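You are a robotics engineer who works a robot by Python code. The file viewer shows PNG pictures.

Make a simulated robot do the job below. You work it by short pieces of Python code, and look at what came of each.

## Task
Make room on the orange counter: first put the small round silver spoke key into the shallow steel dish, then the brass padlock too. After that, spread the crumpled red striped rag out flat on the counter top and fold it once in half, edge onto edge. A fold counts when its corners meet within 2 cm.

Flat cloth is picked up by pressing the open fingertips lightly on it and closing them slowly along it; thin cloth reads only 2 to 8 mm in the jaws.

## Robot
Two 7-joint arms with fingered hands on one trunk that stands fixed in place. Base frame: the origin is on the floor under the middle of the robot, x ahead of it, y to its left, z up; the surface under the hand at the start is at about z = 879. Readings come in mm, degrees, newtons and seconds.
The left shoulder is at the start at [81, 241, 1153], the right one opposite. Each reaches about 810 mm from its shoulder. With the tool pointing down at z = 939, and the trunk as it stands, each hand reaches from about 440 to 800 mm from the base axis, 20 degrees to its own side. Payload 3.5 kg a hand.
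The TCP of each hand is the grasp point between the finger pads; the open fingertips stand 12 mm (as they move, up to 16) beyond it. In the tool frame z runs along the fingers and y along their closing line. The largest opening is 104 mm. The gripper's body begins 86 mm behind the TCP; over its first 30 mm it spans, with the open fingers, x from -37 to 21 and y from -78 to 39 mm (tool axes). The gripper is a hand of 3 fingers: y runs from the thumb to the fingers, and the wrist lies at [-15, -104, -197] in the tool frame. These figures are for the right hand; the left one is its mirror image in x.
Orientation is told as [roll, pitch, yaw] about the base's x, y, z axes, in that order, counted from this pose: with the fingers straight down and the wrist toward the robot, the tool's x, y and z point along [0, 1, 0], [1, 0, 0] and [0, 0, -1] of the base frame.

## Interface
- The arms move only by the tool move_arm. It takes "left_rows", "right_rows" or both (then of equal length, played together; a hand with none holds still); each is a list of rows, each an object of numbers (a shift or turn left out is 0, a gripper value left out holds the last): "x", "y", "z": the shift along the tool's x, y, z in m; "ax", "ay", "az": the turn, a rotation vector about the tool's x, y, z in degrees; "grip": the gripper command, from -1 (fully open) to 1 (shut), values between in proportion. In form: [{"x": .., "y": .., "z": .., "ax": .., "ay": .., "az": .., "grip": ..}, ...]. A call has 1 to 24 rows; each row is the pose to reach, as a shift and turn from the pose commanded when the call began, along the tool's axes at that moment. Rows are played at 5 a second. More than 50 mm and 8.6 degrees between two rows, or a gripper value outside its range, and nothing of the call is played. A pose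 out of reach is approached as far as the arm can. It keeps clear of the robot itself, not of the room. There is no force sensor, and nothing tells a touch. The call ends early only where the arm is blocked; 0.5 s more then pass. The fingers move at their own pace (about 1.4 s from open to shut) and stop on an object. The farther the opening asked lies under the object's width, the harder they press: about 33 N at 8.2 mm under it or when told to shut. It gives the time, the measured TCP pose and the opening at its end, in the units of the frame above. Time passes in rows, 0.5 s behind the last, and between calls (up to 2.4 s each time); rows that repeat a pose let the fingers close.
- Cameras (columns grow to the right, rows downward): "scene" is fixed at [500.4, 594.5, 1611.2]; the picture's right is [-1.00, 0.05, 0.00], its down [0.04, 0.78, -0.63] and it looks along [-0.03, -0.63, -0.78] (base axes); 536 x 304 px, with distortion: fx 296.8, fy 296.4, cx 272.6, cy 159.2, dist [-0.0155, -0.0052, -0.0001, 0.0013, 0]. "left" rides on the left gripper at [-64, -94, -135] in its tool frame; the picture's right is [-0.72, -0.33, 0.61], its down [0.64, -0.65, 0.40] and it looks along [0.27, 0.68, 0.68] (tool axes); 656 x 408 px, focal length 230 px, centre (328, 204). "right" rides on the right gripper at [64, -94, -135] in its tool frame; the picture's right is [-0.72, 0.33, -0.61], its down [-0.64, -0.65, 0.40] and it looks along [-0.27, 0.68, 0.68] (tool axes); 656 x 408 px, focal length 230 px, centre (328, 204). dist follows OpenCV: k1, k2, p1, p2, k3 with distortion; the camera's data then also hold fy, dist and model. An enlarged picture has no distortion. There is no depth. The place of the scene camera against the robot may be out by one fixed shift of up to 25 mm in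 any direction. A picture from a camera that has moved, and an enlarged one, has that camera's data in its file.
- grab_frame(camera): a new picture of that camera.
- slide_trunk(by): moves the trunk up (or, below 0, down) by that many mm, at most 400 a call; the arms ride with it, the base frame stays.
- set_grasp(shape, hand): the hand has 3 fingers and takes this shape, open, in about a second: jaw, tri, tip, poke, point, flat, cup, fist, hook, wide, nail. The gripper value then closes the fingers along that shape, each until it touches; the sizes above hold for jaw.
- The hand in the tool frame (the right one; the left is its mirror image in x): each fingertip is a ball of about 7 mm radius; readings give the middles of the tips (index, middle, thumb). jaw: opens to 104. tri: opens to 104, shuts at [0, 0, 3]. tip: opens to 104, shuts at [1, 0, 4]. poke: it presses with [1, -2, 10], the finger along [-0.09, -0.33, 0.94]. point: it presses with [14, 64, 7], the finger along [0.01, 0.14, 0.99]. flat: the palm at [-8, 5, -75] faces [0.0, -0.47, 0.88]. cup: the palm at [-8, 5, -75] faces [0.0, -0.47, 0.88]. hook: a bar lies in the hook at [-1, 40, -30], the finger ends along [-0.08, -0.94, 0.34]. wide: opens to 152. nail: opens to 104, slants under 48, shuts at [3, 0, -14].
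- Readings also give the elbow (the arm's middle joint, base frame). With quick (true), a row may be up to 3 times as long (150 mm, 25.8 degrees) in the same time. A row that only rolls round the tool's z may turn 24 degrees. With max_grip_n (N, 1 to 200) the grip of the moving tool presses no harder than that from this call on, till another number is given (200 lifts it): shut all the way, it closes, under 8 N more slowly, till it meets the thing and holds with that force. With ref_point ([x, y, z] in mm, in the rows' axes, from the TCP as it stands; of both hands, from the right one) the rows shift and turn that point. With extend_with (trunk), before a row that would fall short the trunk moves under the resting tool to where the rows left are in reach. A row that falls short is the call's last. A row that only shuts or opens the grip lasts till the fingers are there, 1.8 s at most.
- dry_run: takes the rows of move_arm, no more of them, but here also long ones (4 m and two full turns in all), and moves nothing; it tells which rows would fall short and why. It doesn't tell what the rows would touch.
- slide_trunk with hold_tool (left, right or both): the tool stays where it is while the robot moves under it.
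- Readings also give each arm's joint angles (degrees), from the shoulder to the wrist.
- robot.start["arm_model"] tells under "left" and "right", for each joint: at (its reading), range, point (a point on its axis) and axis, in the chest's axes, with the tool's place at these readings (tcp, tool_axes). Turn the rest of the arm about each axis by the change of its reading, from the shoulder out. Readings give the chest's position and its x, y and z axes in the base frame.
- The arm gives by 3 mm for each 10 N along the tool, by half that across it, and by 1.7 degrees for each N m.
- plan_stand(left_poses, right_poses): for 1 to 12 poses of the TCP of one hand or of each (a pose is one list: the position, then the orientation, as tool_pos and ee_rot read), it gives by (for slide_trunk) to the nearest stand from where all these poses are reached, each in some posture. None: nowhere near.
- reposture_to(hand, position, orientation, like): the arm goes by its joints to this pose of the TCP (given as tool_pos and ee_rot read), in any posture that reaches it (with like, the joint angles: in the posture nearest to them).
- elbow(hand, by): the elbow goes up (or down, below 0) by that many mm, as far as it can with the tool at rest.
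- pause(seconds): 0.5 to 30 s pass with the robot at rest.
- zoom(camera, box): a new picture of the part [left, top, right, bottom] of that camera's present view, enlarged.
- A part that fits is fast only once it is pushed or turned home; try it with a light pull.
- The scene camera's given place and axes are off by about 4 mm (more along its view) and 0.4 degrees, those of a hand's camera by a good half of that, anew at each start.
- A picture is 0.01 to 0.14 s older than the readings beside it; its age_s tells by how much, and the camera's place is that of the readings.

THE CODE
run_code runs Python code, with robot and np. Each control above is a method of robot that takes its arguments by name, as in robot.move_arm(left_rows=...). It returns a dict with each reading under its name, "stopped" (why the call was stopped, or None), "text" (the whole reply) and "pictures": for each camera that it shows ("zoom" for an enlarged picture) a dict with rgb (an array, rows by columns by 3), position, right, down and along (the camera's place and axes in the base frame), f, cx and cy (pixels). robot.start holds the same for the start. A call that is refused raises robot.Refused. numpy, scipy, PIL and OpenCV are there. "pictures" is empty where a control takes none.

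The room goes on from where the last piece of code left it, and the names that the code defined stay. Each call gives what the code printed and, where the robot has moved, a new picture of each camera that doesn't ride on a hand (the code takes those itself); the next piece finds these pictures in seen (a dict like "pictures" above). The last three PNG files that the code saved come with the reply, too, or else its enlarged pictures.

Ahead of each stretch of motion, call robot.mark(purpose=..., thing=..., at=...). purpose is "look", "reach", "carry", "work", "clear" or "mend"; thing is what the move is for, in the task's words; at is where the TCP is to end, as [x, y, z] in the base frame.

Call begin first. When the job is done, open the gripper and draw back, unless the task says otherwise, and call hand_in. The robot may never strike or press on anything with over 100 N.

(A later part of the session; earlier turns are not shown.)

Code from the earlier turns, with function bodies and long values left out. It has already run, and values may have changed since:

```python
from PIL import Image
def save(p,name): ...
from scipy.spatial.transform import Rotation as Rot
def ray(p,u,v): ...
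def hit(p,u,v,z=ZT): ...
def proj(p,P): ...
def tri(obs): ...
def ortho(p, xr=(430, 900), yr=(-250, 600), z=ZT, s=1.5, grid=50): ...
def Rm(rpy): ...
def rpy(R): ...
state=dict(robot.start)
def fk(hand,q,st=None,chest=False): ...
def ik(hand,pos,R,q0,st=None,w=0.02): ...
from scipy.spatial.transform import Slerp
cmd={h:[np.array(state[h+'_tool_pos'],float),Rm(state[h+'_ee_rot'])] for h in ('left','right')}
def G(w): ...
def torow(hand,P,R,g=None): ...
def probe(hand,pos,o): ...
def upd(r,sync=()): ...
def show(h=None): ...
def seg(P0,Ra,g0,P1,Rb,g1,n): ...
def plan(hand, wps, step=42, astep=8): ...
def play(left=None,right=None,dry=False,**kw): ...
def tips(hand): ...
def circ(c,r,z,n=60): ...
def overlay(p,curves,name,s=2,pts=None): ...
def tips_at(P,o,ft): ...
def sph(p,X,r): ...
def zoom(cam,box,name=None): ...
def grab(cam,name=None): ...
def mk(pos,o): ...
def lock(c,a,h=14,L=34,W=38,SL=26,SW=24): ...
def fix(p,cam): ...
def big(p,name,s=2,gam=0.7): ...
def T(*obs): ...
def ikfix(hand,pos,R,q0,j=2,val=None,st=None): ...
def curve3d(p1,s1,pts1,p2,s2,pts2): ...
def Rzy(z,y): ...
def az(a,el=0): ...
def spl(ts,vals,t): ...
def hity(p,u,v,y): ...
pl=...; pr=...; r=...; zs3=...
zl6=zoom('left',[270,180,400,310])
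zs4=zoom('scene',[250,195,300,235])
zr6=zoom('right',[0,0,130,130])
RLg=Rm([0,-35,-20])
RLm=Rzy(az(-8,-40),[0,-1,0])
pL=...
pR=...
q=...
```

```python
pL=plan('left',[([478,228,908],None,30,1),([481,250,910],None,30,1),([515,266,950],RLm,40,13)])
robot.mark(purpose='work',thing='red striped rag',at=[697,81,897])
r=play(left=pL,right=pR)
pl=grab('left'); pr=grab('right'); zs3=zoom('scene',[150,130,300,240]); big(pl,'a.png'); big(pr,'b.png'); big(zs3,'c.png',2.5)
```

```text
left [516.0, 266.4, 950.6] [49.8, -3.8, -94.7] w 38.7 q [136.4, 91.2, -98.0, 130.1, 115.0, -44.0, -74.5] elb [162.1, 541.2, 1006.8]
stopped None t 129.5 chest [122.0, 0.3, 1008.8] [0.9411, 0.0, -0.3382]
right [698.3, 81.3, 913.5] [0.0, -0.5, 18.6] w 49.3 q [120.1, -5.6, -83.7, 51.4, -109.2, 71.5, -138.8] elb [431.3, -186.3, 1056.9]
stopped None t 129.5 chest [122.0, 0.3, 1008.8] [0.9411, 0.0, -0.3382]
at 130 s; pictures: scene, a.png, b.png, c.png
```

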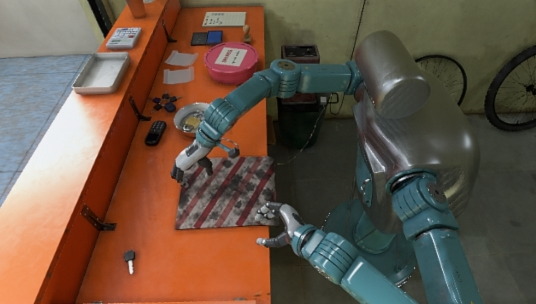

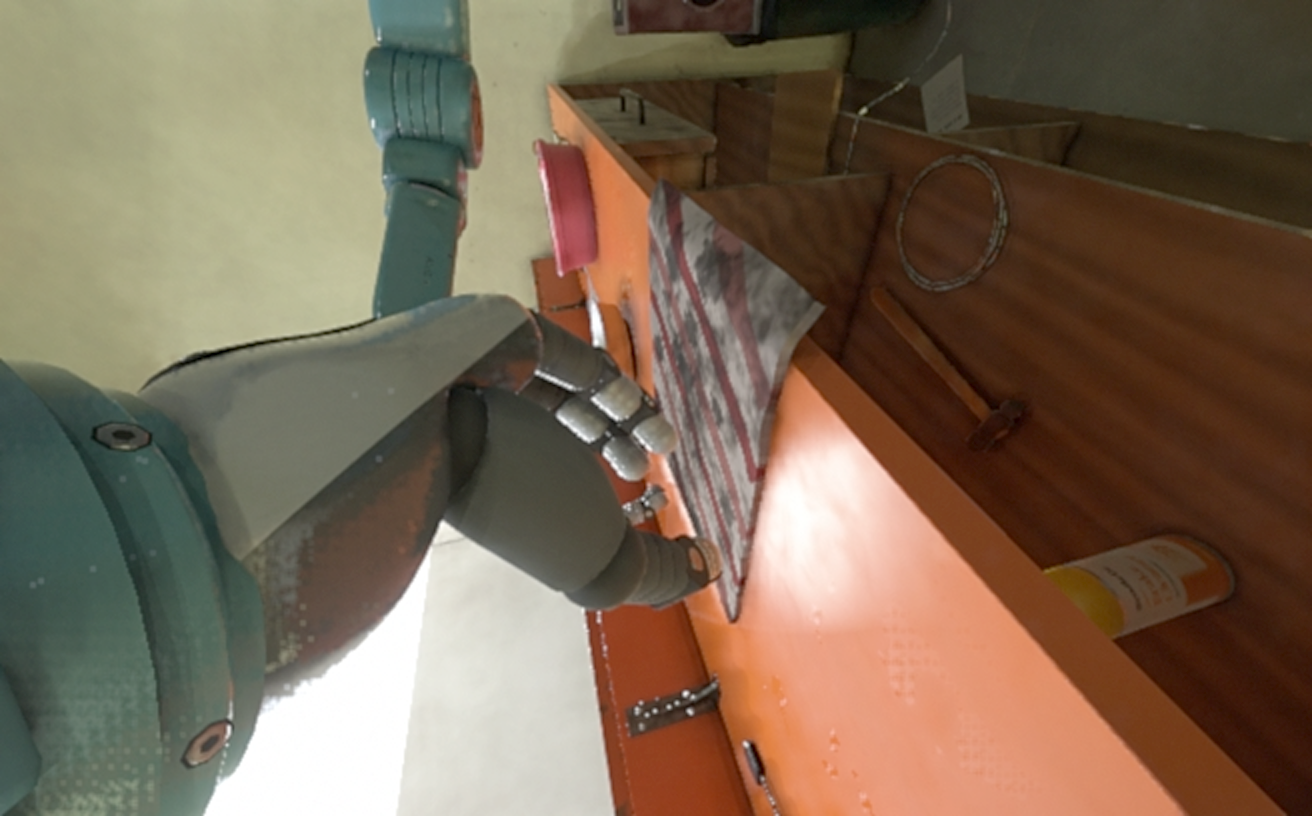

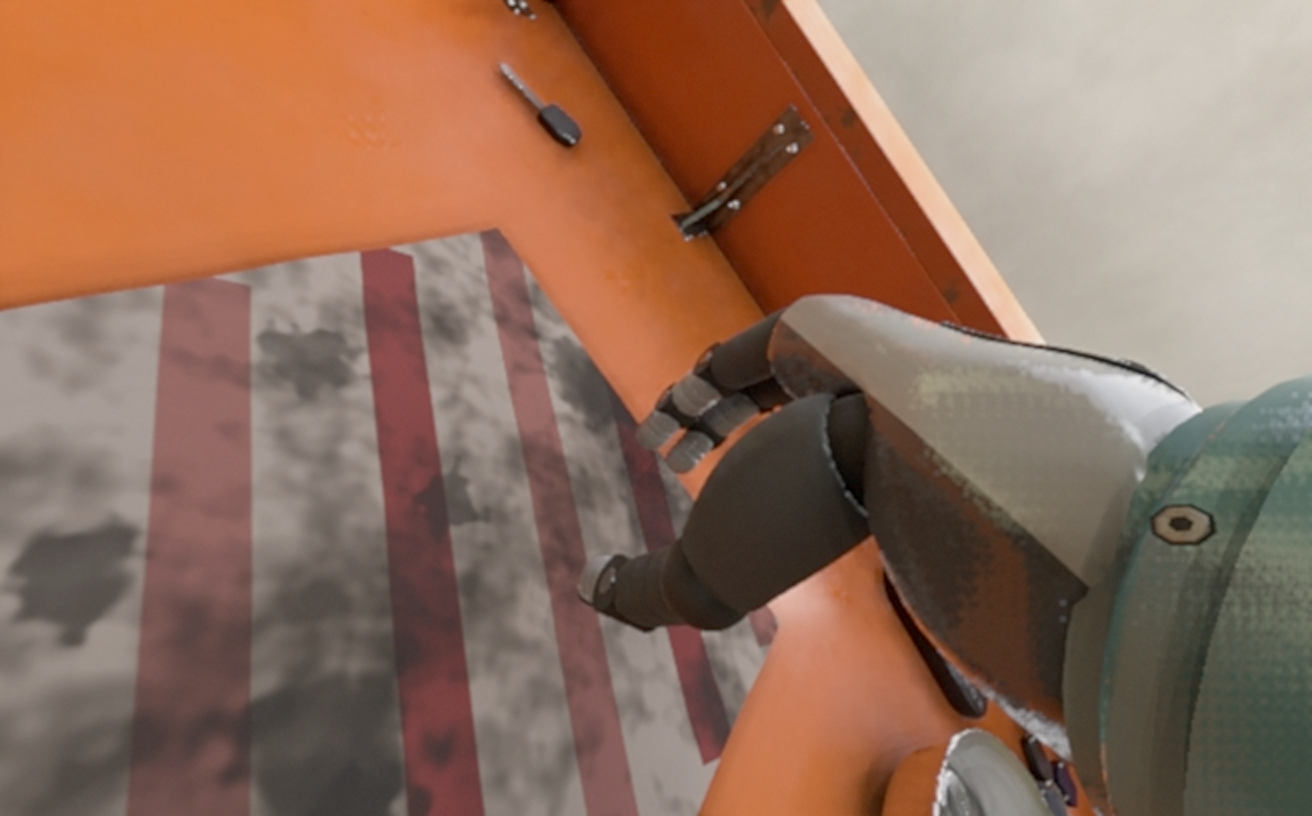

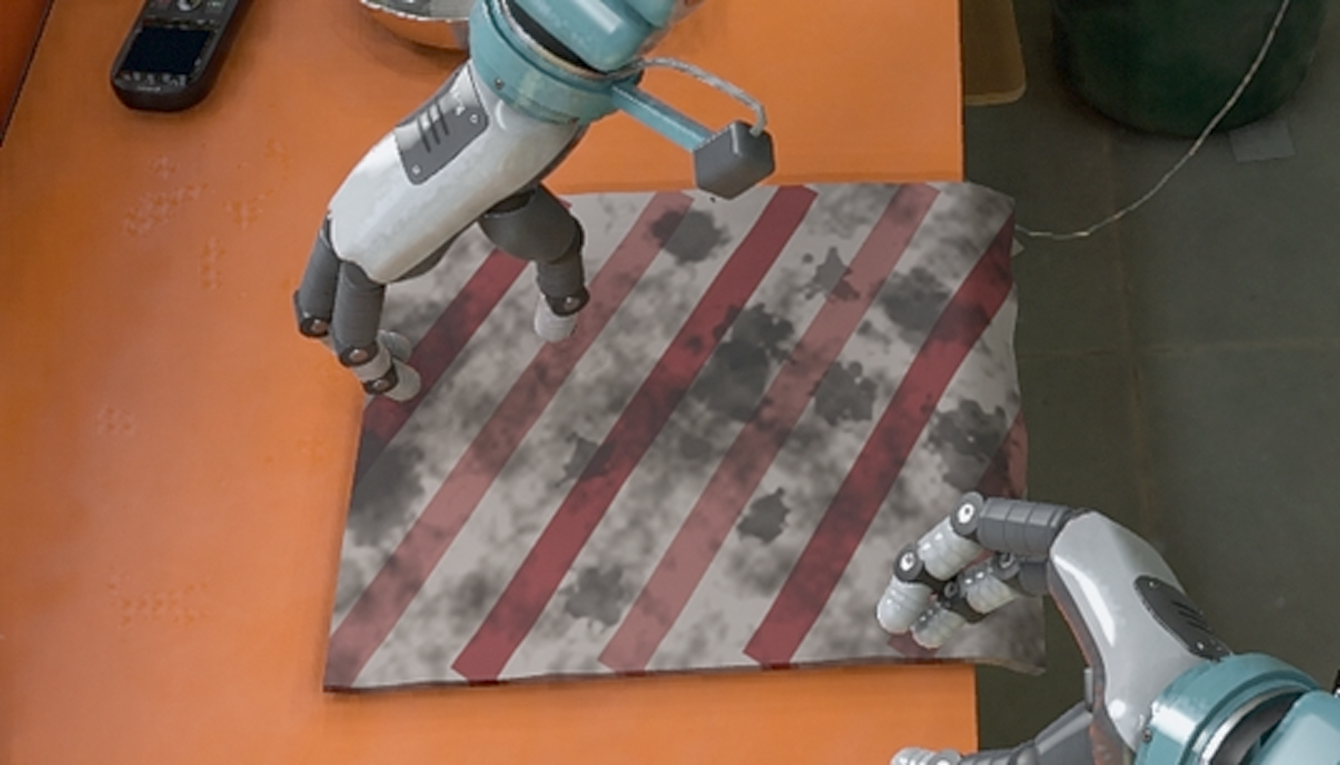

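```python
print(hit(zs3,324/2.5,687/2.5,886),hit(pr,775/2,630/2,886),hit(pr,497/2,229/2,886))
p1=plan('right',[([697,81,897],None,None,1),([697,81,892],None,None,1)])
r=play(right=p1+plan('right',[([731,64,892],[0,-0.7,16.5],None,1)])[-1:],dry=True)
robot.mark(purpose='mend',thing='red striped rag',at=[731,64,892])
r=play(right=p1); print(state['right_fingertips'])
zr7=zoom('right',[250,170,400,320]); big(zr7,'a.png')
```

```text
[745.73733336 221.11736519 886.        ] [739.88228266 -18.95798107 886.        ] [744.70888112 218.23269964 886.        ]
DRY 3 every row is in reach
right fingertips at the last pose, as now bent (base frame): [[760.0, 80.0, 887.0], [765.0, 64.0, 887.0], [699.0, 56.0, 888.0]]
right [697.1, 83.6, 894.3] [0.1, -0.7, 18.6] w 49.2 q [118.1, -4.8, -85.1, 53.7, -110.7, 69.8, -136.8] elb [436.2, -187.3, 1046.9]
stopped None t 130.3 chest [121.8, -0.1, 1008.1] [0.9413, 0.0, -0.3374]
[[5.4, 32.2, 4.7], [-11.1, 32.6, 4.3], [-0.8, -33.0, 2.5]]
at 130 s; pictures: scene, a.png
```

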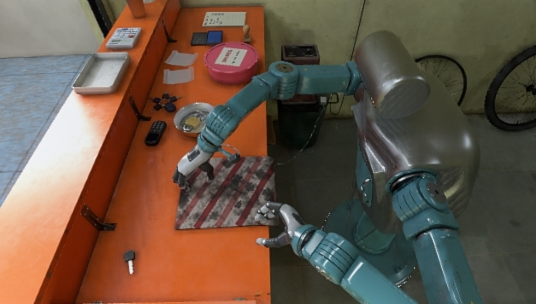

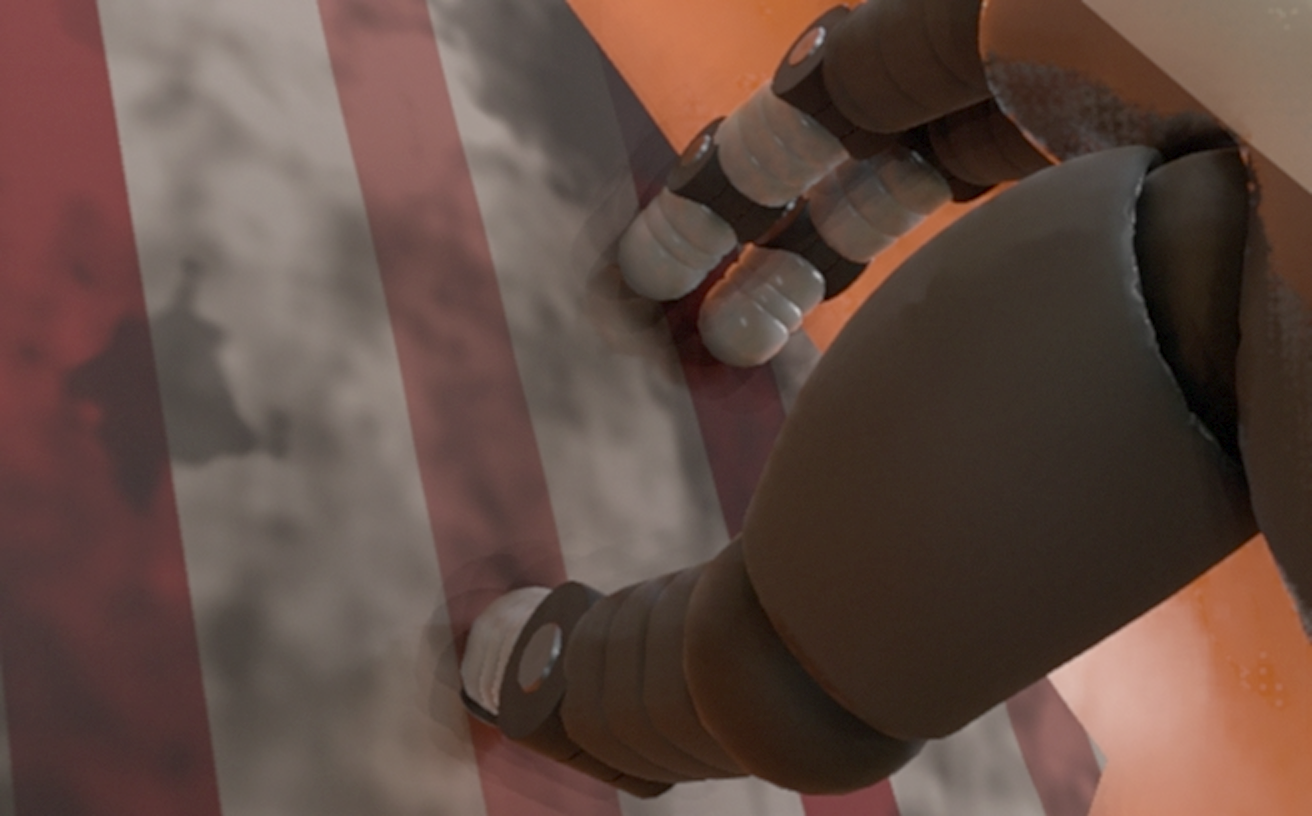

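```python
r=play(right=plan('right',[([731,66,891],[0,-0.7,17],None,5)])); print(state['right_fingertips'])
pl=grab('left'); pr=grab('right'); zs3=zoom('scene',[150,130,300,240]); big(pl,'a.png'); big(pr,'b.png'); big(zs3,'c.png',2.5)
```

```text
right [729.4, 67.7, 892.8] [0.3, -0.7, 17.2] w 49.2 q [117.7, -8.2, -84.1, 40.5, -108.8, 67.1, -145.2] elb [433.0, -169.1, 1043.8]
stopped None t 131.9 chest [121.6, -0.0, 1008.0] [0.9414, 0.0, -0.3373]
[[5.4, 32.2, 4.7], [-11.1, 32.6, 4.3], [-0.8, -33.0, 2.5]]
at 132 s; pictures: scene, a.png, b.png, c.png
```

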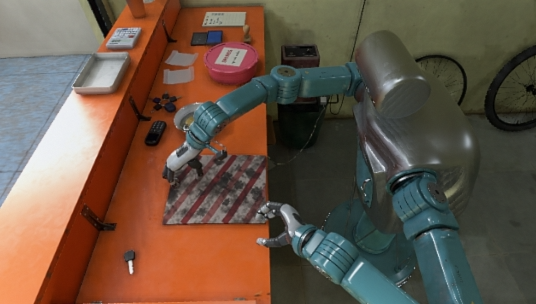

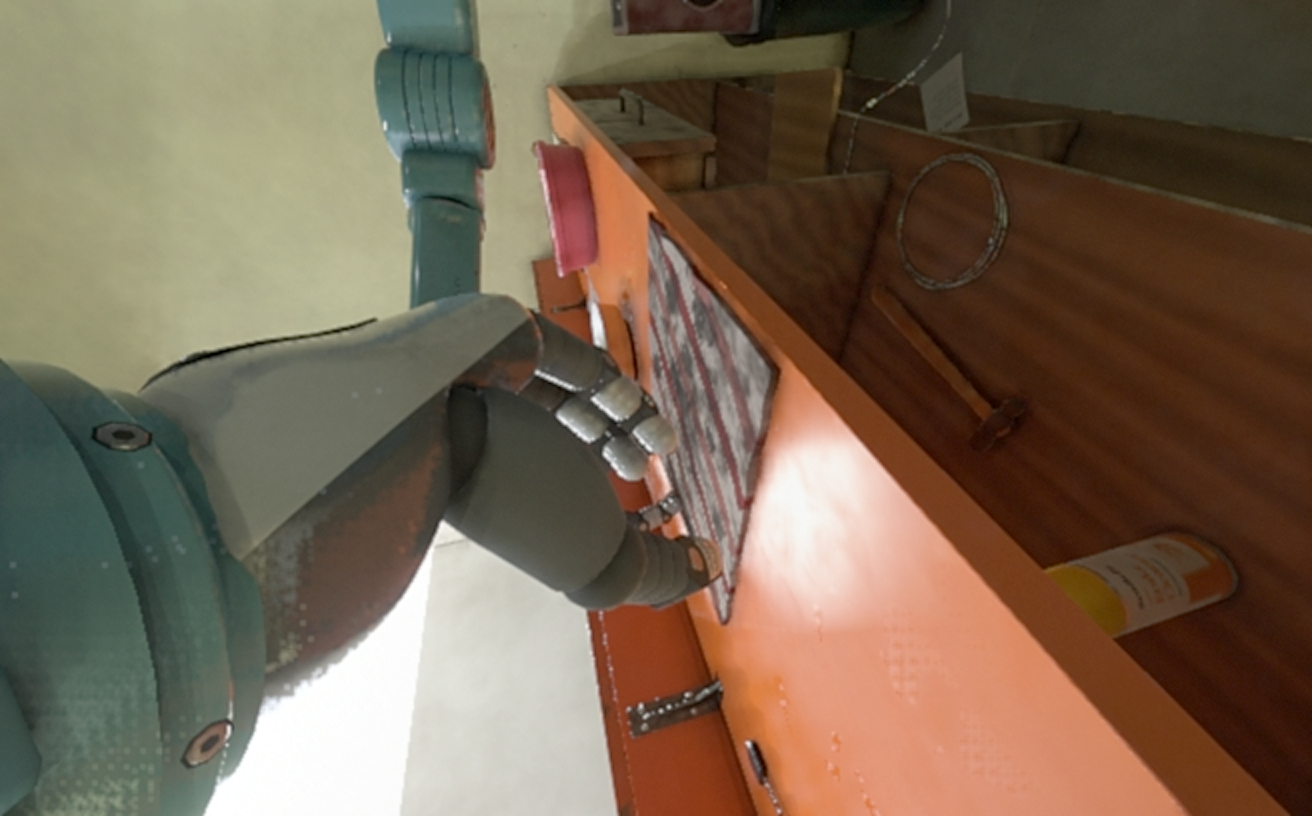

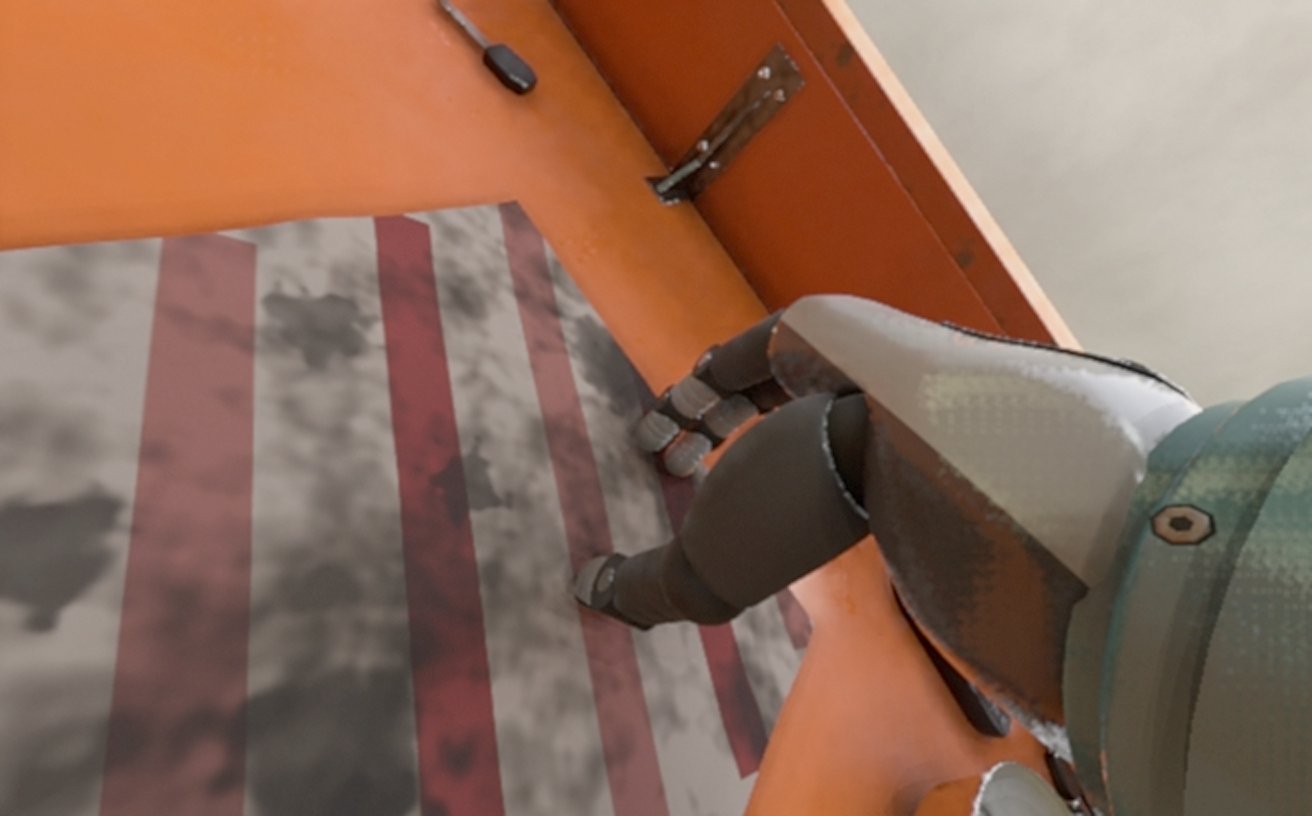

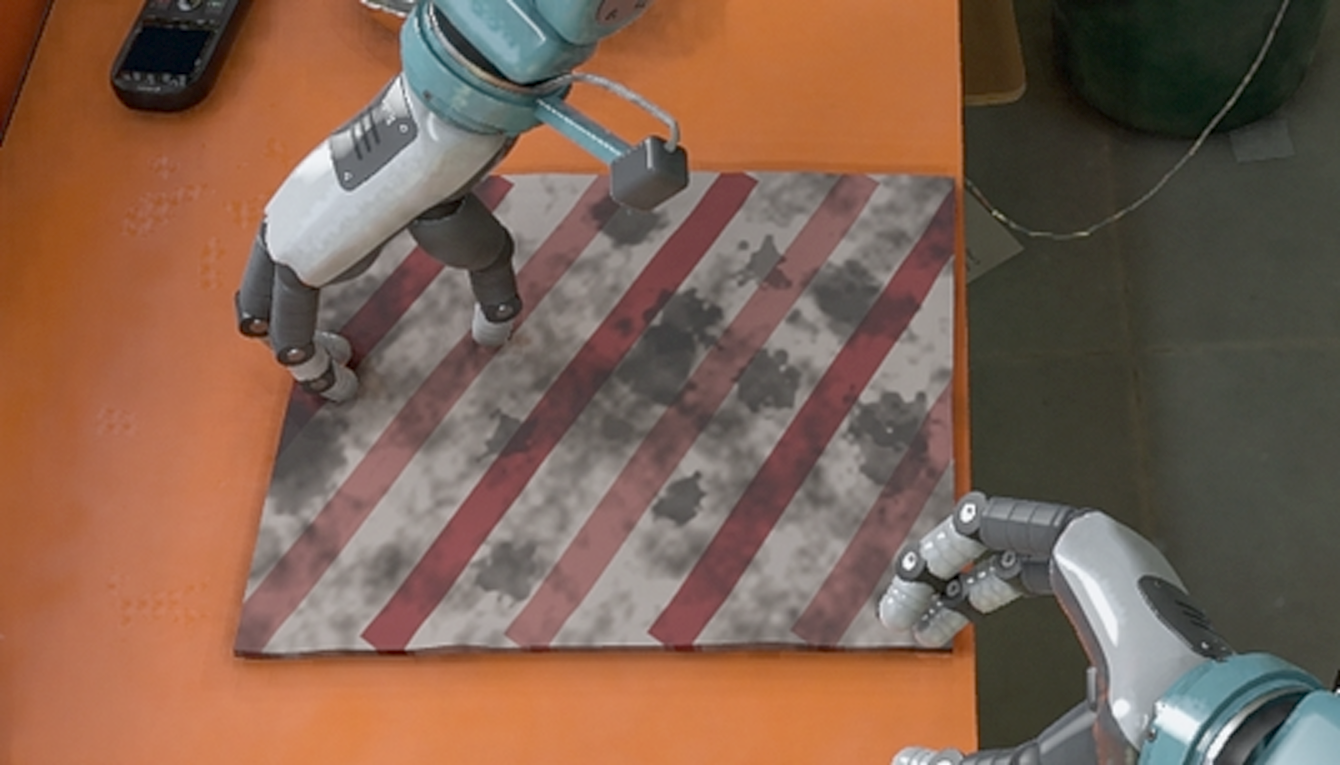

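```python
robot.mark(purpose='reach',thing='red striped rag',at=[520,-5,925])
r=play(right=plan('right',[([729,66,912],None,None,1),([560,0,935],[0,-22,15],44,5)]))
r=robot.slide_trunk(by=100,hold_tool='both'); upd(r,('left','right')); show()
pl=grab('left'); pr=grab('right'); zs3=zoom('scene',[150,130,300,240]); big(pr,'b.png'); big(zs3,'c.png',2.5)
im=ortho(zs3,xr=(470,810),yr=(-80,250),z=885,s=2.6,grid=25); Image.fromarray(im).save('o.png')
```

```text
right [561.2, 0.9, 934.0] [0.1, -22.0, 15.3] w 44.0 q [124.2, 24.4, -88.0, 123.5, -133.6, 84.4, -92.5] elb [420.1, -337.1, 1074.1]
stopped None t 133.8 chest [122.0, -1.0, 1008.0] [0.941, 0.0, -0.3383]
left [516.3, 264.3, 950.0] [49.8, -3.7, -94.7] w 38.7 q [126.5, 85.7, -118.1, 124.5, 114.0, -26.4, -88.9] elb [148.9, 537.5, 1107.5]
right [560.7, 1.4, 933.2] [-0.1, -21.8, 15.3] w 44.0 q [108.2, 23.6, -99.7, 117.2, -149.1, 75.0, -88.4] elb [386.4, -331.9, 1122.1]
stopped None t 136.1 chest [81.0, 0.3, 1103.5] [0.9746, 0.0, -0.2238]
at 136 s; pictures: scene, b.png, c.png, o.png
```

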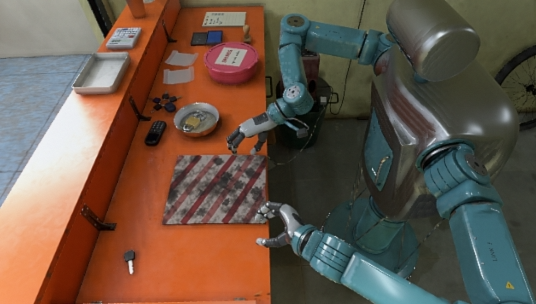

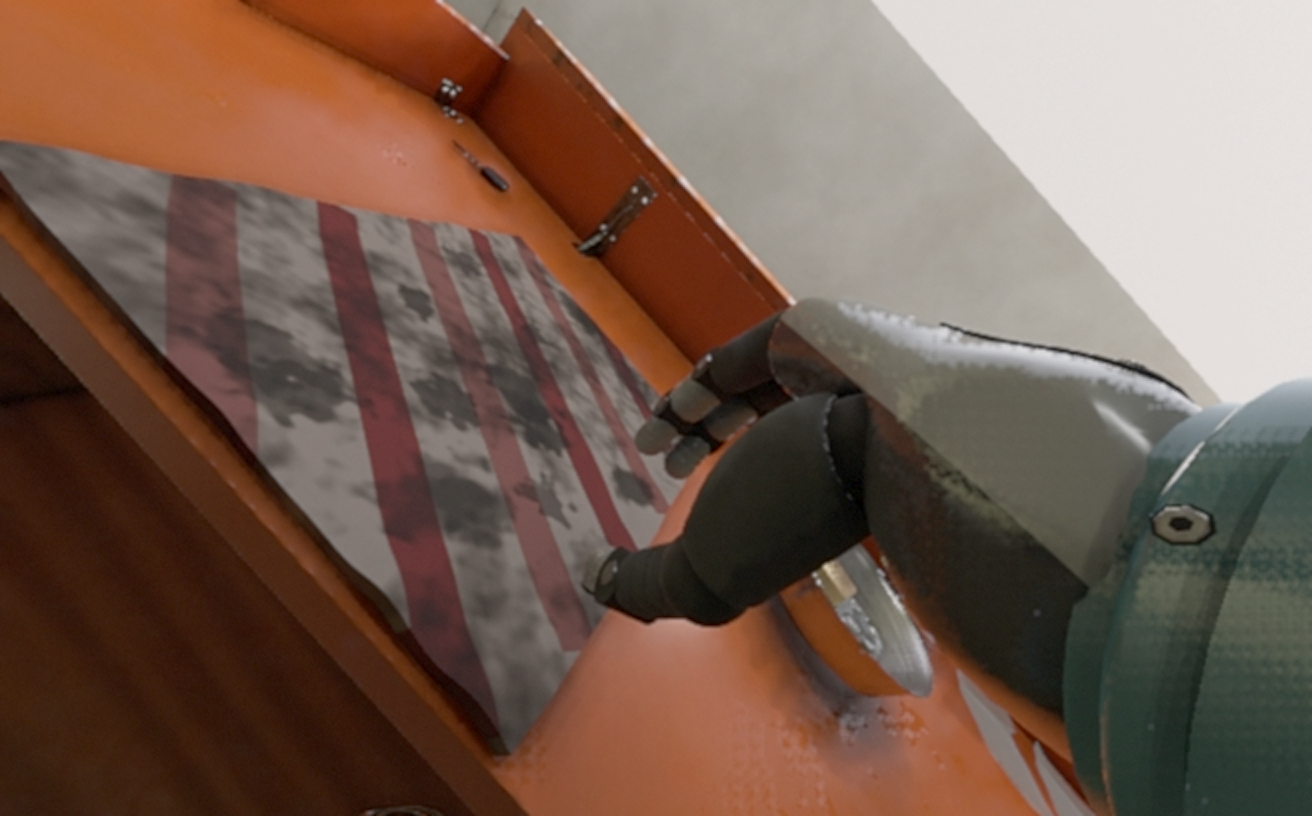

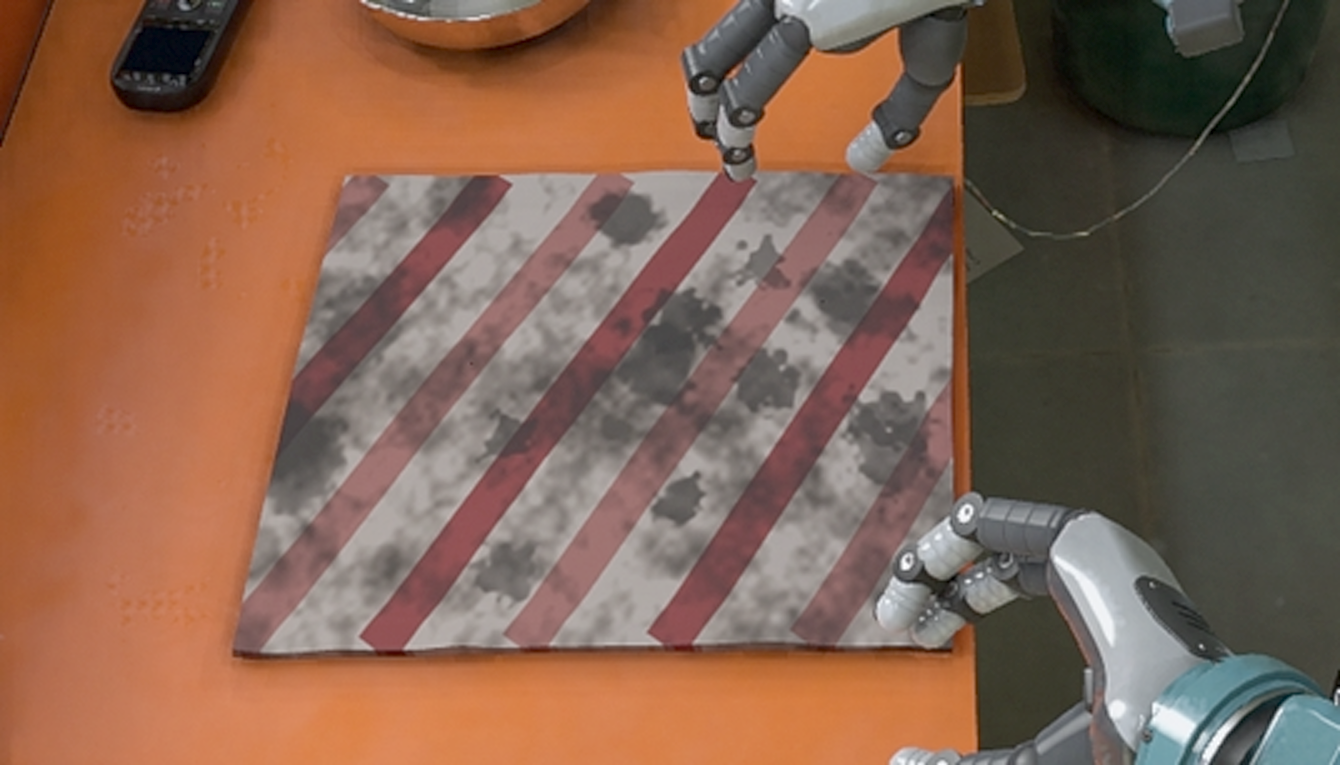

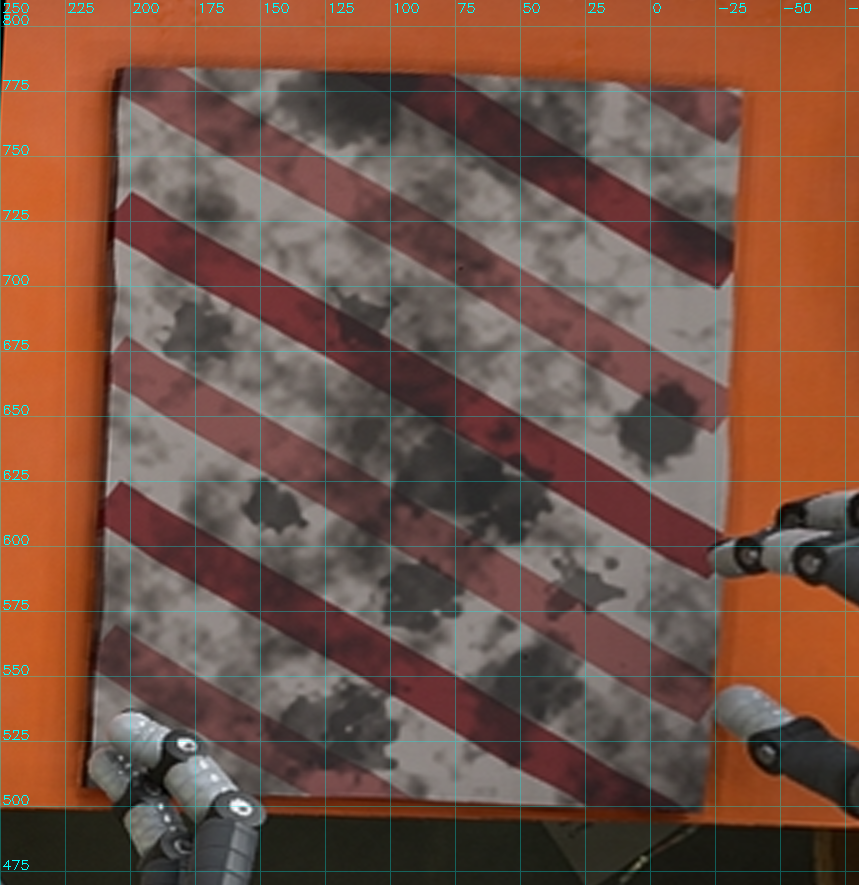

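```python
def tcpF(hand,F,o,w):
    R=Rm(o); xf=-2.6 if hand=='right' else 2.6
    return np.array(F,float)-R@np.array([xf,max(w,-4)/2+7.3,4.0])
oR=[0,-38,16]; oL=[0,-38,-16]
eR,eL=489.8,496.3
FR=np.array([496+32,-3.,887]); FL=np.array([505+32,197.,887])
def grasp_rows(hand,F,o,e):
    F2=np.array([e+15,F[1],F[2]])
    return [(tcpF(hand,F+[0,0,14],o,52),o,52),(tcpF(hand,F,o,52),o,52,2),(tcpF(hand,F2,o,52),o,52,3),(tcpF(hand,F2+[0,0,1.5],o,18),o,18,3),(tcpF(hand,[e+0.5,F[1],895],o,-4),o,0,3)]
gR=grasp_rows('right',FR,oR,eR); gL=grasp_rows('left',FL,oL,eL)
for g in gR+gL: print(g[0].round(1))
pR=plan('right',gR+[([600,-8,1000],[0,-20,10],0),([725,-15,905],[0,0,4],0)],step=60)
pL=plan('left',gL+[([607,192,1000],[0,-20,-10],0),([732,186,905],[0,0,-4],0)],step=60,astep=12)
r=play(right=pR,dry=True); r=play(left=pL,dry=True)
```

```text
[499.7  -8.4 883.7]
[499.7  -8.4 869.7]
[476.5  -8.4 869.7]
[489.4  -4.7 881.6]
[483.2  -2.3 894.9]
[508.7 202.4 883.7]
[508.7 202.4 869.7]
[483.  202.4 869.7]
[495.9 198.7 881.6]
[489.7 196.3 894.9]
DRY 20 right hand would fall short: row 4, 5, 6 (row 4: joint 3, 5 at its end (1 is at the shoulder); short by 8.0 mm and 0.0 degrees; another posture of the arm reaches the last pose; with extend_with the robot looks for a place from which the rows are in reach)
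right fingertips at the last pose, as now bent (base frame): [[754.0, -8.0, 902.0], [755.0, -25.0, 902.0], [695.0, -18.0, 903.0]]
DRY 24 left hand would fall short: row 18 (row 18: joint 4 at its end (1 is at the shoulder); short by 6.0 mm and 0.0 degrees; another posture of the arm reaches the last pose; with extend_with the robot looks for a place from which the rows are in reach)
left fingertips at the last pose, as now bent (base frame): [[758.0, 179.0, 901.0], [759.0, 196.0, 901.0], [703.0, 189.0, 902.0]]
at 136 s; pictures: scene
```

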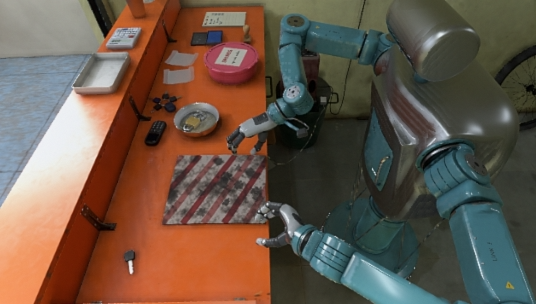

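```python
for o in ([0,-38,16],[0,-34,24],[0,-34,30],[0,-30,24],[0,-38,30]):
    P=tcpF('right',[eR+15,-3,887],o,52); print('R',o,[ikfix('right',P,Rm(o),[100,25,-100,130,-150,80,-80],2,v)[0].astype(int).tolist() for v in (-80,-100,-120,-140)])
    o=[0,o[1],-o[2]]; P=tcpF('left',[eL+15,197,887],o,52); print('L',o,[ikfix('left',P,Rm(o),[110,65,-100,135,60,-50,60],2,v)[0].astype(int).tolist() for v in (-80,-110)])
```

```text
R [0, -38, 16] [[55, 27, -80, 134, -204, 86, -110], [77, 27, -100, 134, -197, 93, -90], [99, 19, -120, 134, -187, 98, -68], [122, 0, -140, 134, -171, 97, -35]]
L [0, -38, -16] [[58, 74, -80, 143, -23, -54, 91], [85, 73, -110, 143, -26, -58, 100]]
R [0, -34, 24] [[62, 33, -80, 136, -191, 78, -110], [82, 33, -100, 136, -189, 81, -91], [103, 27, -120, 136, -185, 83, -71], [124, 10, -140, 136, -179, 84, -43]]
L [0, -34, -24] [[63, 79, -80, 141, -12, -39, 86], [91, 79, -110, 141, -18, -41, 95]]
R [0, -34, 30] [[63, 38, -80, 136, -187, 68, -111], [83, 38, -100, 136, -188, 70, -93], [103, 32, -120, 136, -188, 73, -74], [122, 17, -140, 136, -187, 76, -49]]
L [0, -34, -30] [[65, 82, -80, 137, -12, -28, 85], [93, 81, -110, 137, -18, -29, 94]]
R [0, -30, 24] [[66, 33, -80, 136, -183, 80, -110], [86, 33, -100, 136, -181, 81, -91], [107, 26, -120, 136, -177, 81, -70], [128, 8, -140, 136, -174, 78, -41]]
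L [0, -30, -24] [[67, 79, -80, 141, 0, -40, 78], [95, 78, -110, 141, -6, -41, 87]]
R [0, -38, 30] [[60, 39, -80, 135, -195, 65, -109], [79, 39, -100, 135, -196, 69, -92], [99, 33, -120, 135, -196, 74, -74], [118, 18, -140, 135, -194, 80, -50]]
L [0, -38, -30] [[61, 82, -80, 136, -28, -28, 98], [89, 81, -110, 136, -33, -30, 106]]
at 136 s; pictures: none, as the robot has not moved
```

```python
for o in ([0,-20,10],[0,-22,20],[0,-18,20],[12,-26,15],[18,-28,15],[18,-32,10],[25,-32,10],[25,-35,5]):
    P=tcpF('right',[eR+15,-3,887],o,52); R=Rm(o); print('R',o,'y',R[:,1].round(2),'x',R[:,0].round(2),[ikfix('right',P,R,[100,25,-100,130,-150,80,-80],2,v)[0].astype(int).tolist() for v in (-70,-100,-125)])
```

```text
R [0, -20, 10] y [0.93 0.16 0.34] x [-0.17  0.98  0.  ] [[61, 17, -70, 131, -179, 105, -115], [96, 20, -100, 131, -159, 98, -79], [126, 8, -125, 131, -146, 82, -49]]
R [0, -22, 20] y [0.87 0.32 0.37] x [-0.34  0.94  0.  ] [[62, 25, -70, 134, -174, 91, -118], [94, 28, -100, 134, -165, 86, -87], [121, 17, -125, 134, -159, 76, -59]]
R [0, -18, 20] y [0.89 0.33 0.31] x [-0.34  0.94  0.  ] [[66, 25, -70, 133, -167, 94, -116], [98, 27, -100, 133, -157, 84, -87], [125, 17, -125, 133, -152, 71, -60]]
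R [12, -26, 15] y [0.87 0.23 0.44] x [-0.34  0.92  0.19] [[58, 32, -70, 136, -178, 79, -108], [89, 34, -100, 136, -175, 78, -80], [114, 24, -125, 136, -173, 75, -53]]
R [18, -28, 15] y [0.85 0.23 0.47] x [-0.39  0.88  0.27] [[57, 36, -70, 136, -179, 69, -104], [86, 39, -100, 136, -181, 69, -77], [110, 30, -125, 136, -183, 70, -52]]
R [18, -32, 10] y [0.84 0.15 0.53] x [-0.33  0.91  0.26] [[51, 33, -70, 136, -191, 73, -103], [81, 35, -100, 136, -189, 78, -76], [107, 26, -125, 136, -186, 81, -50]]
R [25, -32, 10] y [0.84 0.15 0.53] x [-0.38  0.85  0.36] [[51, 38, -70, 135, -189, 63, -97], [80, 40, -100, 135, -193, 67, -71], [104, 32, -125, 135, -194, 73, -47]]
R [25, -35, 5] y [0.82 0.07 0.57] x [-0.32  0.88  0.35] [[47, 34, -70, 135, -199, 67, -96], [77, 36, -100, 135, -199, 76, -70], [102, 27, -125, 135, -195, 83, -47]]
at 136 s; pictures: none, as the robot has not moved
```

```python
def tcpT(Tb,o,w): return np.array(Tb,float)-Rm(o)@np.array([0,-(w/2+7.4),2.5])
def thumb_for_F(Fz,o,w): R=Rm(o); return Fz-(R@np.array([0,w+14.6,1.3]))[2]
oR=[0,-20,12]; oL=[0,-20,-12]
def grows(o,e,y,drag):
    w1=104-drag/0.92; x=e-10.5
    z0=thumb_for_F(885.5,o,104); z1=thumb_for_F(885.5,o,w1)
    return [(tcpT([x,y,z0+42],o,104),o,104),(tcpT([x,y,z0+8],o,104),o,104,2),(tcpT([x,y,z0],o,104),o,104,1),(tcpT([x,y,z1],o,w1),o,w1,6),
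            (tcpT([x,y,880],o,w1-6),o,w1-6,2),(tcpT([e-5,y,892],o,45),o,45,3),(tcpT([e-5,y,892],o,-2),o,0,5)]
gR=grows(oR,eR,-3,26); gL=grows(oL,eL,196,28.5)
for g in gR+gL: print(g[0].round(1),round(g[2]))
pR=plan('right',gR+[([600,-8,1000],[0,-10,8],0),([725,-15,905],[0,0,4],0)],step=90)
pL=plan('left',gL+[([607,192,1000],[0,-10,-8],0),([732,186,905],[0,0,-4],0)],step=90,astep=16)
r1=play(right=pR,dry=True); r2=play(left=pL,dry=True)
if 'every row' in r1['text'] and 'every row' in r2['text']:
    pL=plan('left',[(gL[0][0]+[0,12,18],Slerp([0,1],Rot.from_matrix([cmd['left'][1],Rm(oL)]))(0.75).as_matrix(),90),gL[0]])
    pR=plan('right',[gR[0]+(len(pL),)])
    r=play(left=pL,right=pR)
    zl8=zoom('left',[250,130,500,380]); zr8=zoom('right',[156,130,406,380]); zs3=zoom('scene',[220,130,310,240]); big(zl8,'a.png'); big(zr8,'b.png'); big(zs3,'c.png',2.5)
```

```text
[533.1   8.4 910.8] 104
[533.1   8.4 876.8] 104
[533.1   8.4 868.8] 104
[520.1   5.7 873.7] 76
[517.3   5.1 896.8] 70
[511.4   2.7 904.6] 45
[489.8  -1.9 896.5] 0
[539.6 184.6 910.8] 104
[539.6 184.6 876.8] 104
[539.6 184.6 868.8] 104
[525.3 187.6 874.1] 73
[522.6 188.2 896.3] 67
[517.9 190.3 904.6] 45
[496.3 194.9 896.5] 0
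DRY 24 every row is in reach
right fingertips at the last pose, as now bent (base frame): [[754.0, -8.0, 902.0], [755.0, -25.0, 902.0], [695.0, -18.0, 903.0]]
DRY 29 every row is in reach
left fingertips at the last pose, as now bent (base frame): [[758.0, 179.0, 901.0], [759.0, 196.0, 901.0], [703.0, 189.0, 902.0]]
left [538.9, 185.2, 911.8] [-0.1, -20.2, -12.1] w 97.3 q [103.2, 61.0, -99.8, 133.2, 27.5, -61.4, 79.3] elb [269.8, 488.1, 1096.1]
stopped None t 138.9 chest [79.4, -1.2, 1106.0] [0.9752, 0.0, -0.2215]
right [533.2, 6.9, 911.7] [0.0, -20.1, 11.7] w 102.1 q [105.5, 19.7, -100.9, 119.6, -150.5, 83.2, -82.5] elb [392.2, -316.0, 1108.0]
stopped None t 138.9 chest [79.4, -1.2, 1106.0] [0.9752, 0.0, -0.2215]
at 140 s; pictures: scene, a.png, b.png, c.png
```

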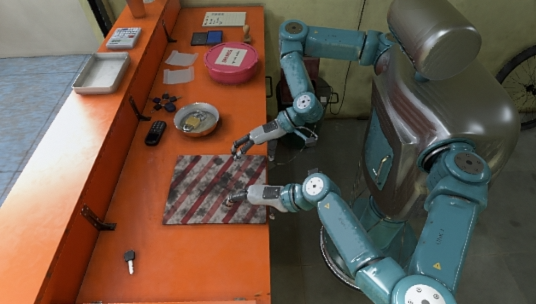

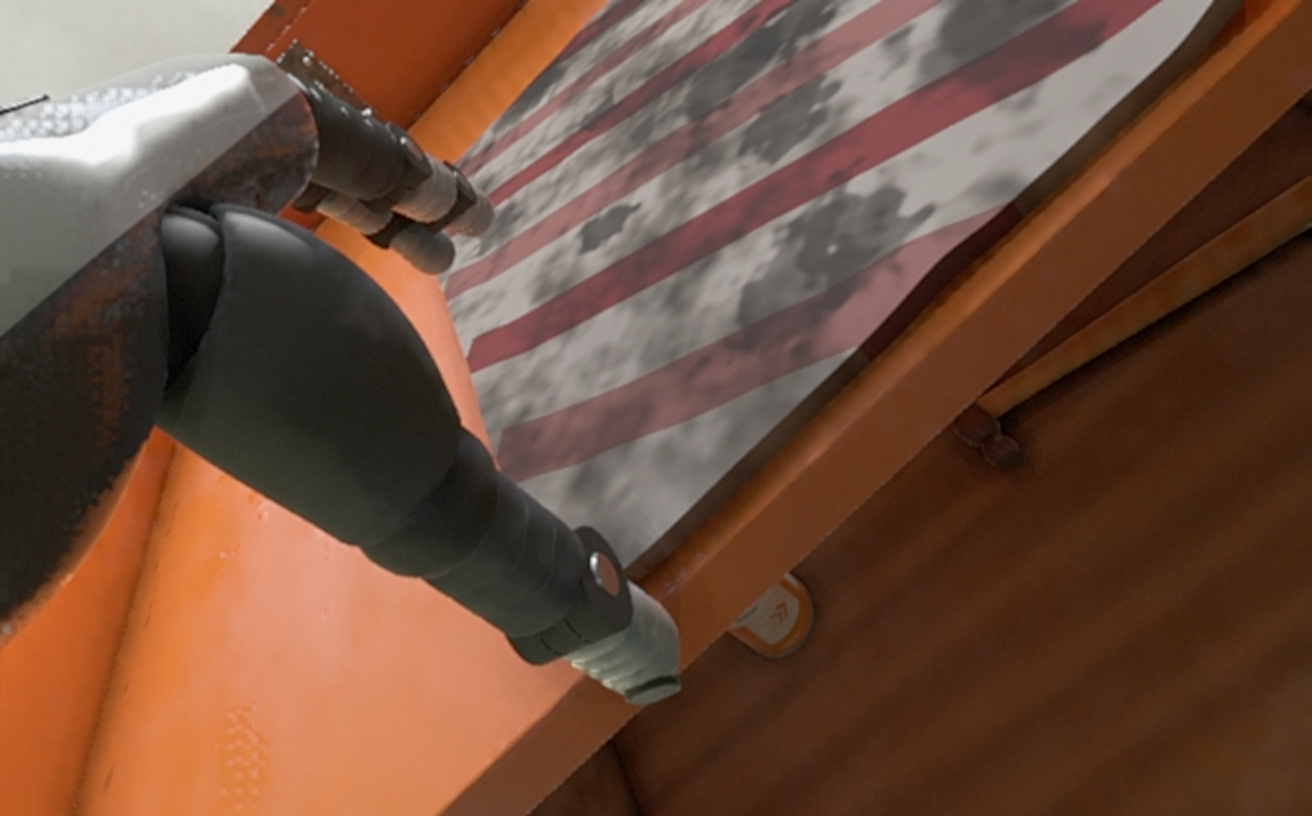

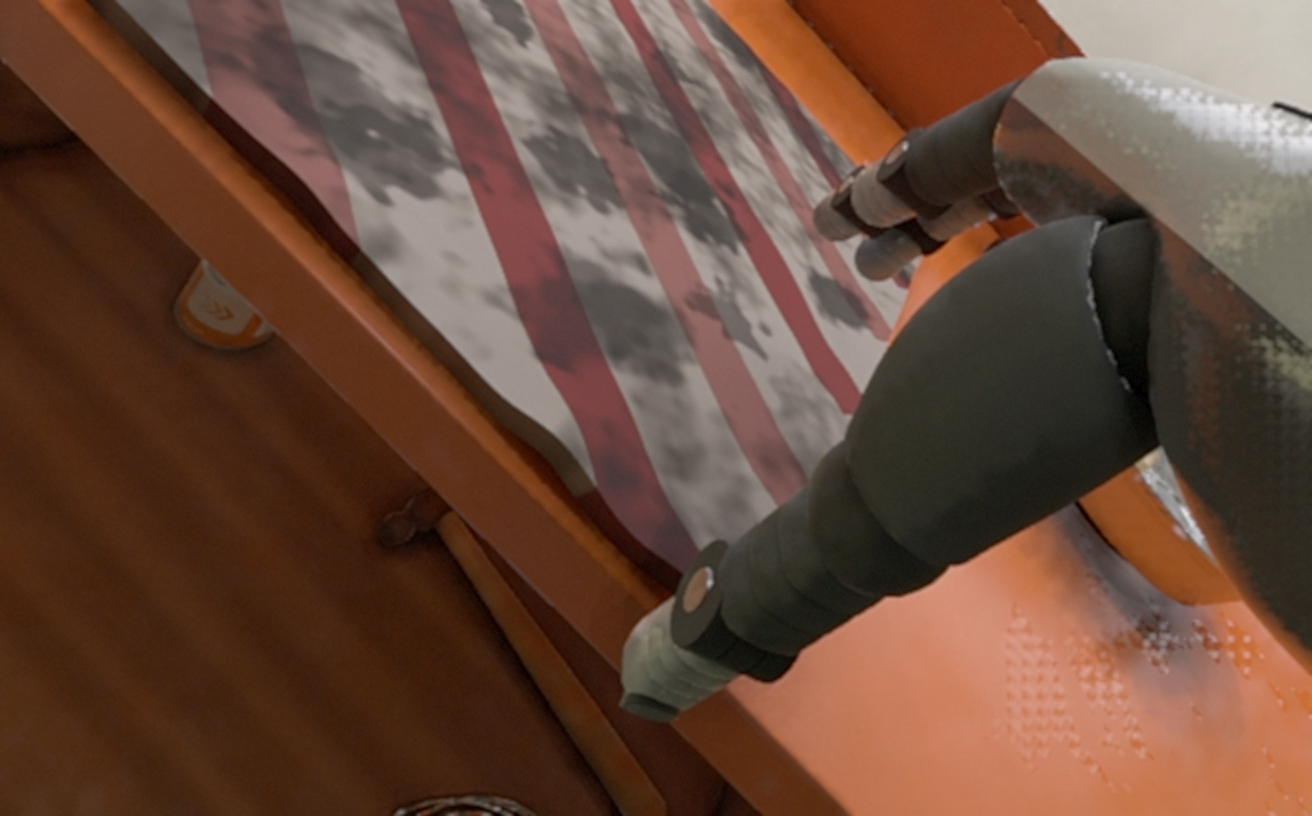

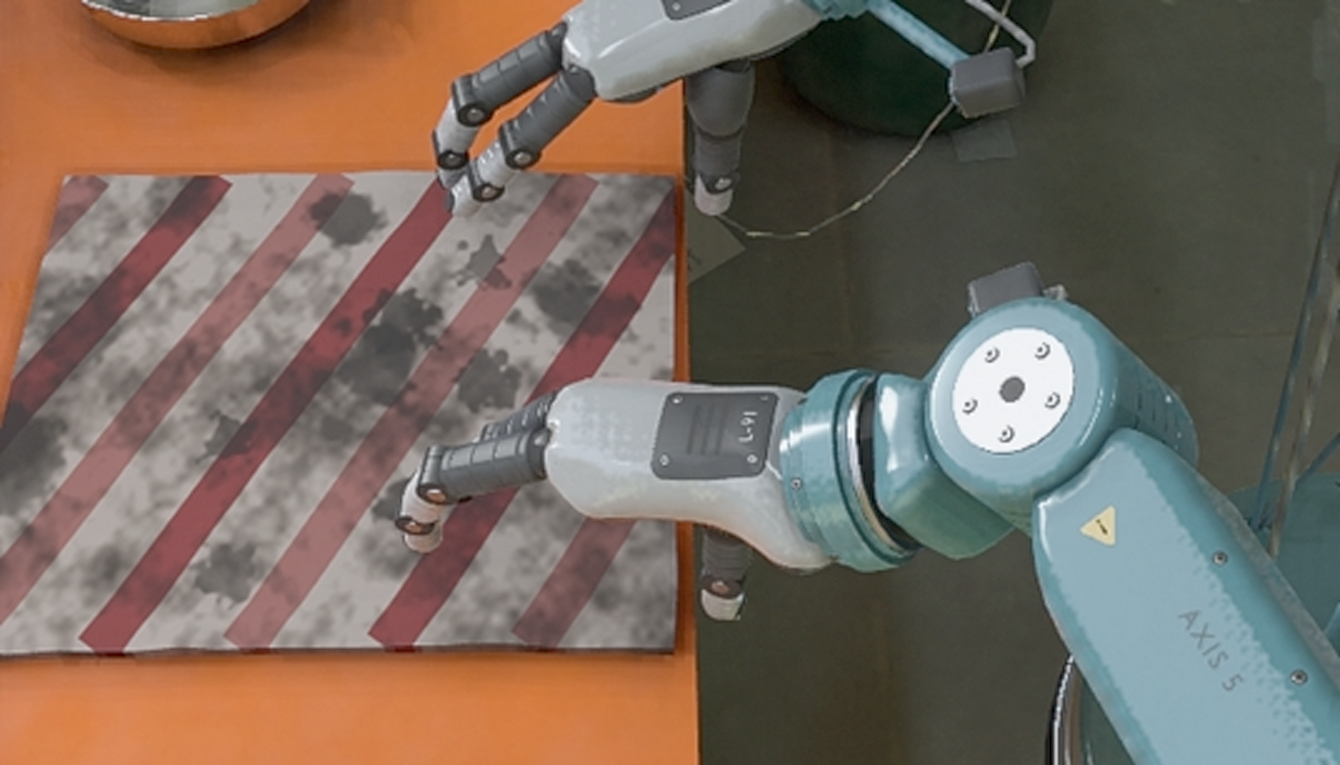

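```python
gR=grows(oR,eR-1.5,-3,28); gL=grows(oL,eL-2.5,196,30.5)
r=play(left=plan('left',gL[1:3]),right=plan('right',gR[1:3]))
print(tips('left'),tips('right'))
robot.mark(purpose='work',thing='red striped rag',at=[float(v) for v in gL[3][0]])
r=play(left=plan('left',gL[3:4]),right=plan('right',gR[3:4]))
print(tips('left'),tips('right'))
zl8=zoom('left',[250,130,500,380]); zr8=zoom('right',[156,130,406,380]); zs3=zoom('scene',[150,130,300,240]); big(zl8,'a.png'); big(zr8,'b.png'); big(zs3,'c.png',2.5)
```

```text
left [536.7, 183.6, 871.9] [-0.2, -20.3, -12.1] w 97.3 q [96.0, 60.1, -101.0, 131.8, 18.1, -60.2, 83.0] elb [271.3, 486.3, 1075.5]
stopped None t 142.6 chest [78.8, 0.6, 1106.2] [0.9753, 0.0, -0.2208]
right [532.1, 7.8, 871.5] [0.0, -20.5, 11.6] w 102.1 q [101.0, 18.8, -105.0, 118.0, -157.3, 82.1, -79.8] elb [395.1, -311.0, 1083.8]
stopped None t 142.6 chest [78.8, 0.6, 1106.2] [0.9753, 0.0, -0.2208]
[[590.91065994 166.24425272 890.8484138 ]
 [594.94909555 181.94183457 889.64551648]
 [483.90054112 196.13827068 849.37381723]] [[586.5109663   24.48156071 889.5859691 ]
 [591.05200653   8.46758212 888.87081633]
 [478.41984298  -3.72937907 849.58506992]]
left [521.1, 188.3, 875.5] [-0.2, -20.2, -12.3] w 69.7 q [96.1, 62.4, -100.6, 135.5, 18.2, -61.6, 82.7] elb [264.2, 492.2, 1073.2]
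stopped None t 144.5 chest [79.0, 0.6, 1106.1] [0.9753, 0.0, -0.221]
right [518.7, 6.0, 876.9] [0.1, -20.4, 11.9] w 72.5 q [101.5, 19.3, -104.6, 121.4, -156.9, 84.6, -78.9] elb [395.5, -314.3, 1087.6]
stopped None t 144.5 chest [79.0, 0.6, 1106.1] [0.9753, 0.0, -0.221]
[[560.47024072 171.92560473 887.44836078]
 [566.3618498  187.93332007 886.8635601 ]
 [485.97908222 196.04851469 858.85723417]] [[ 5.58760170e+02  1.98649972e+01  8.88603616e+02]
 [ 5.64387405e+02  5.41572297e+00  8.88981377e+02]
 [ 4.84914601e+02 -4.98853722e-01  8.59520366e+02]]
at 145 s; pictures: scene, a.png, b.png, c.png
```

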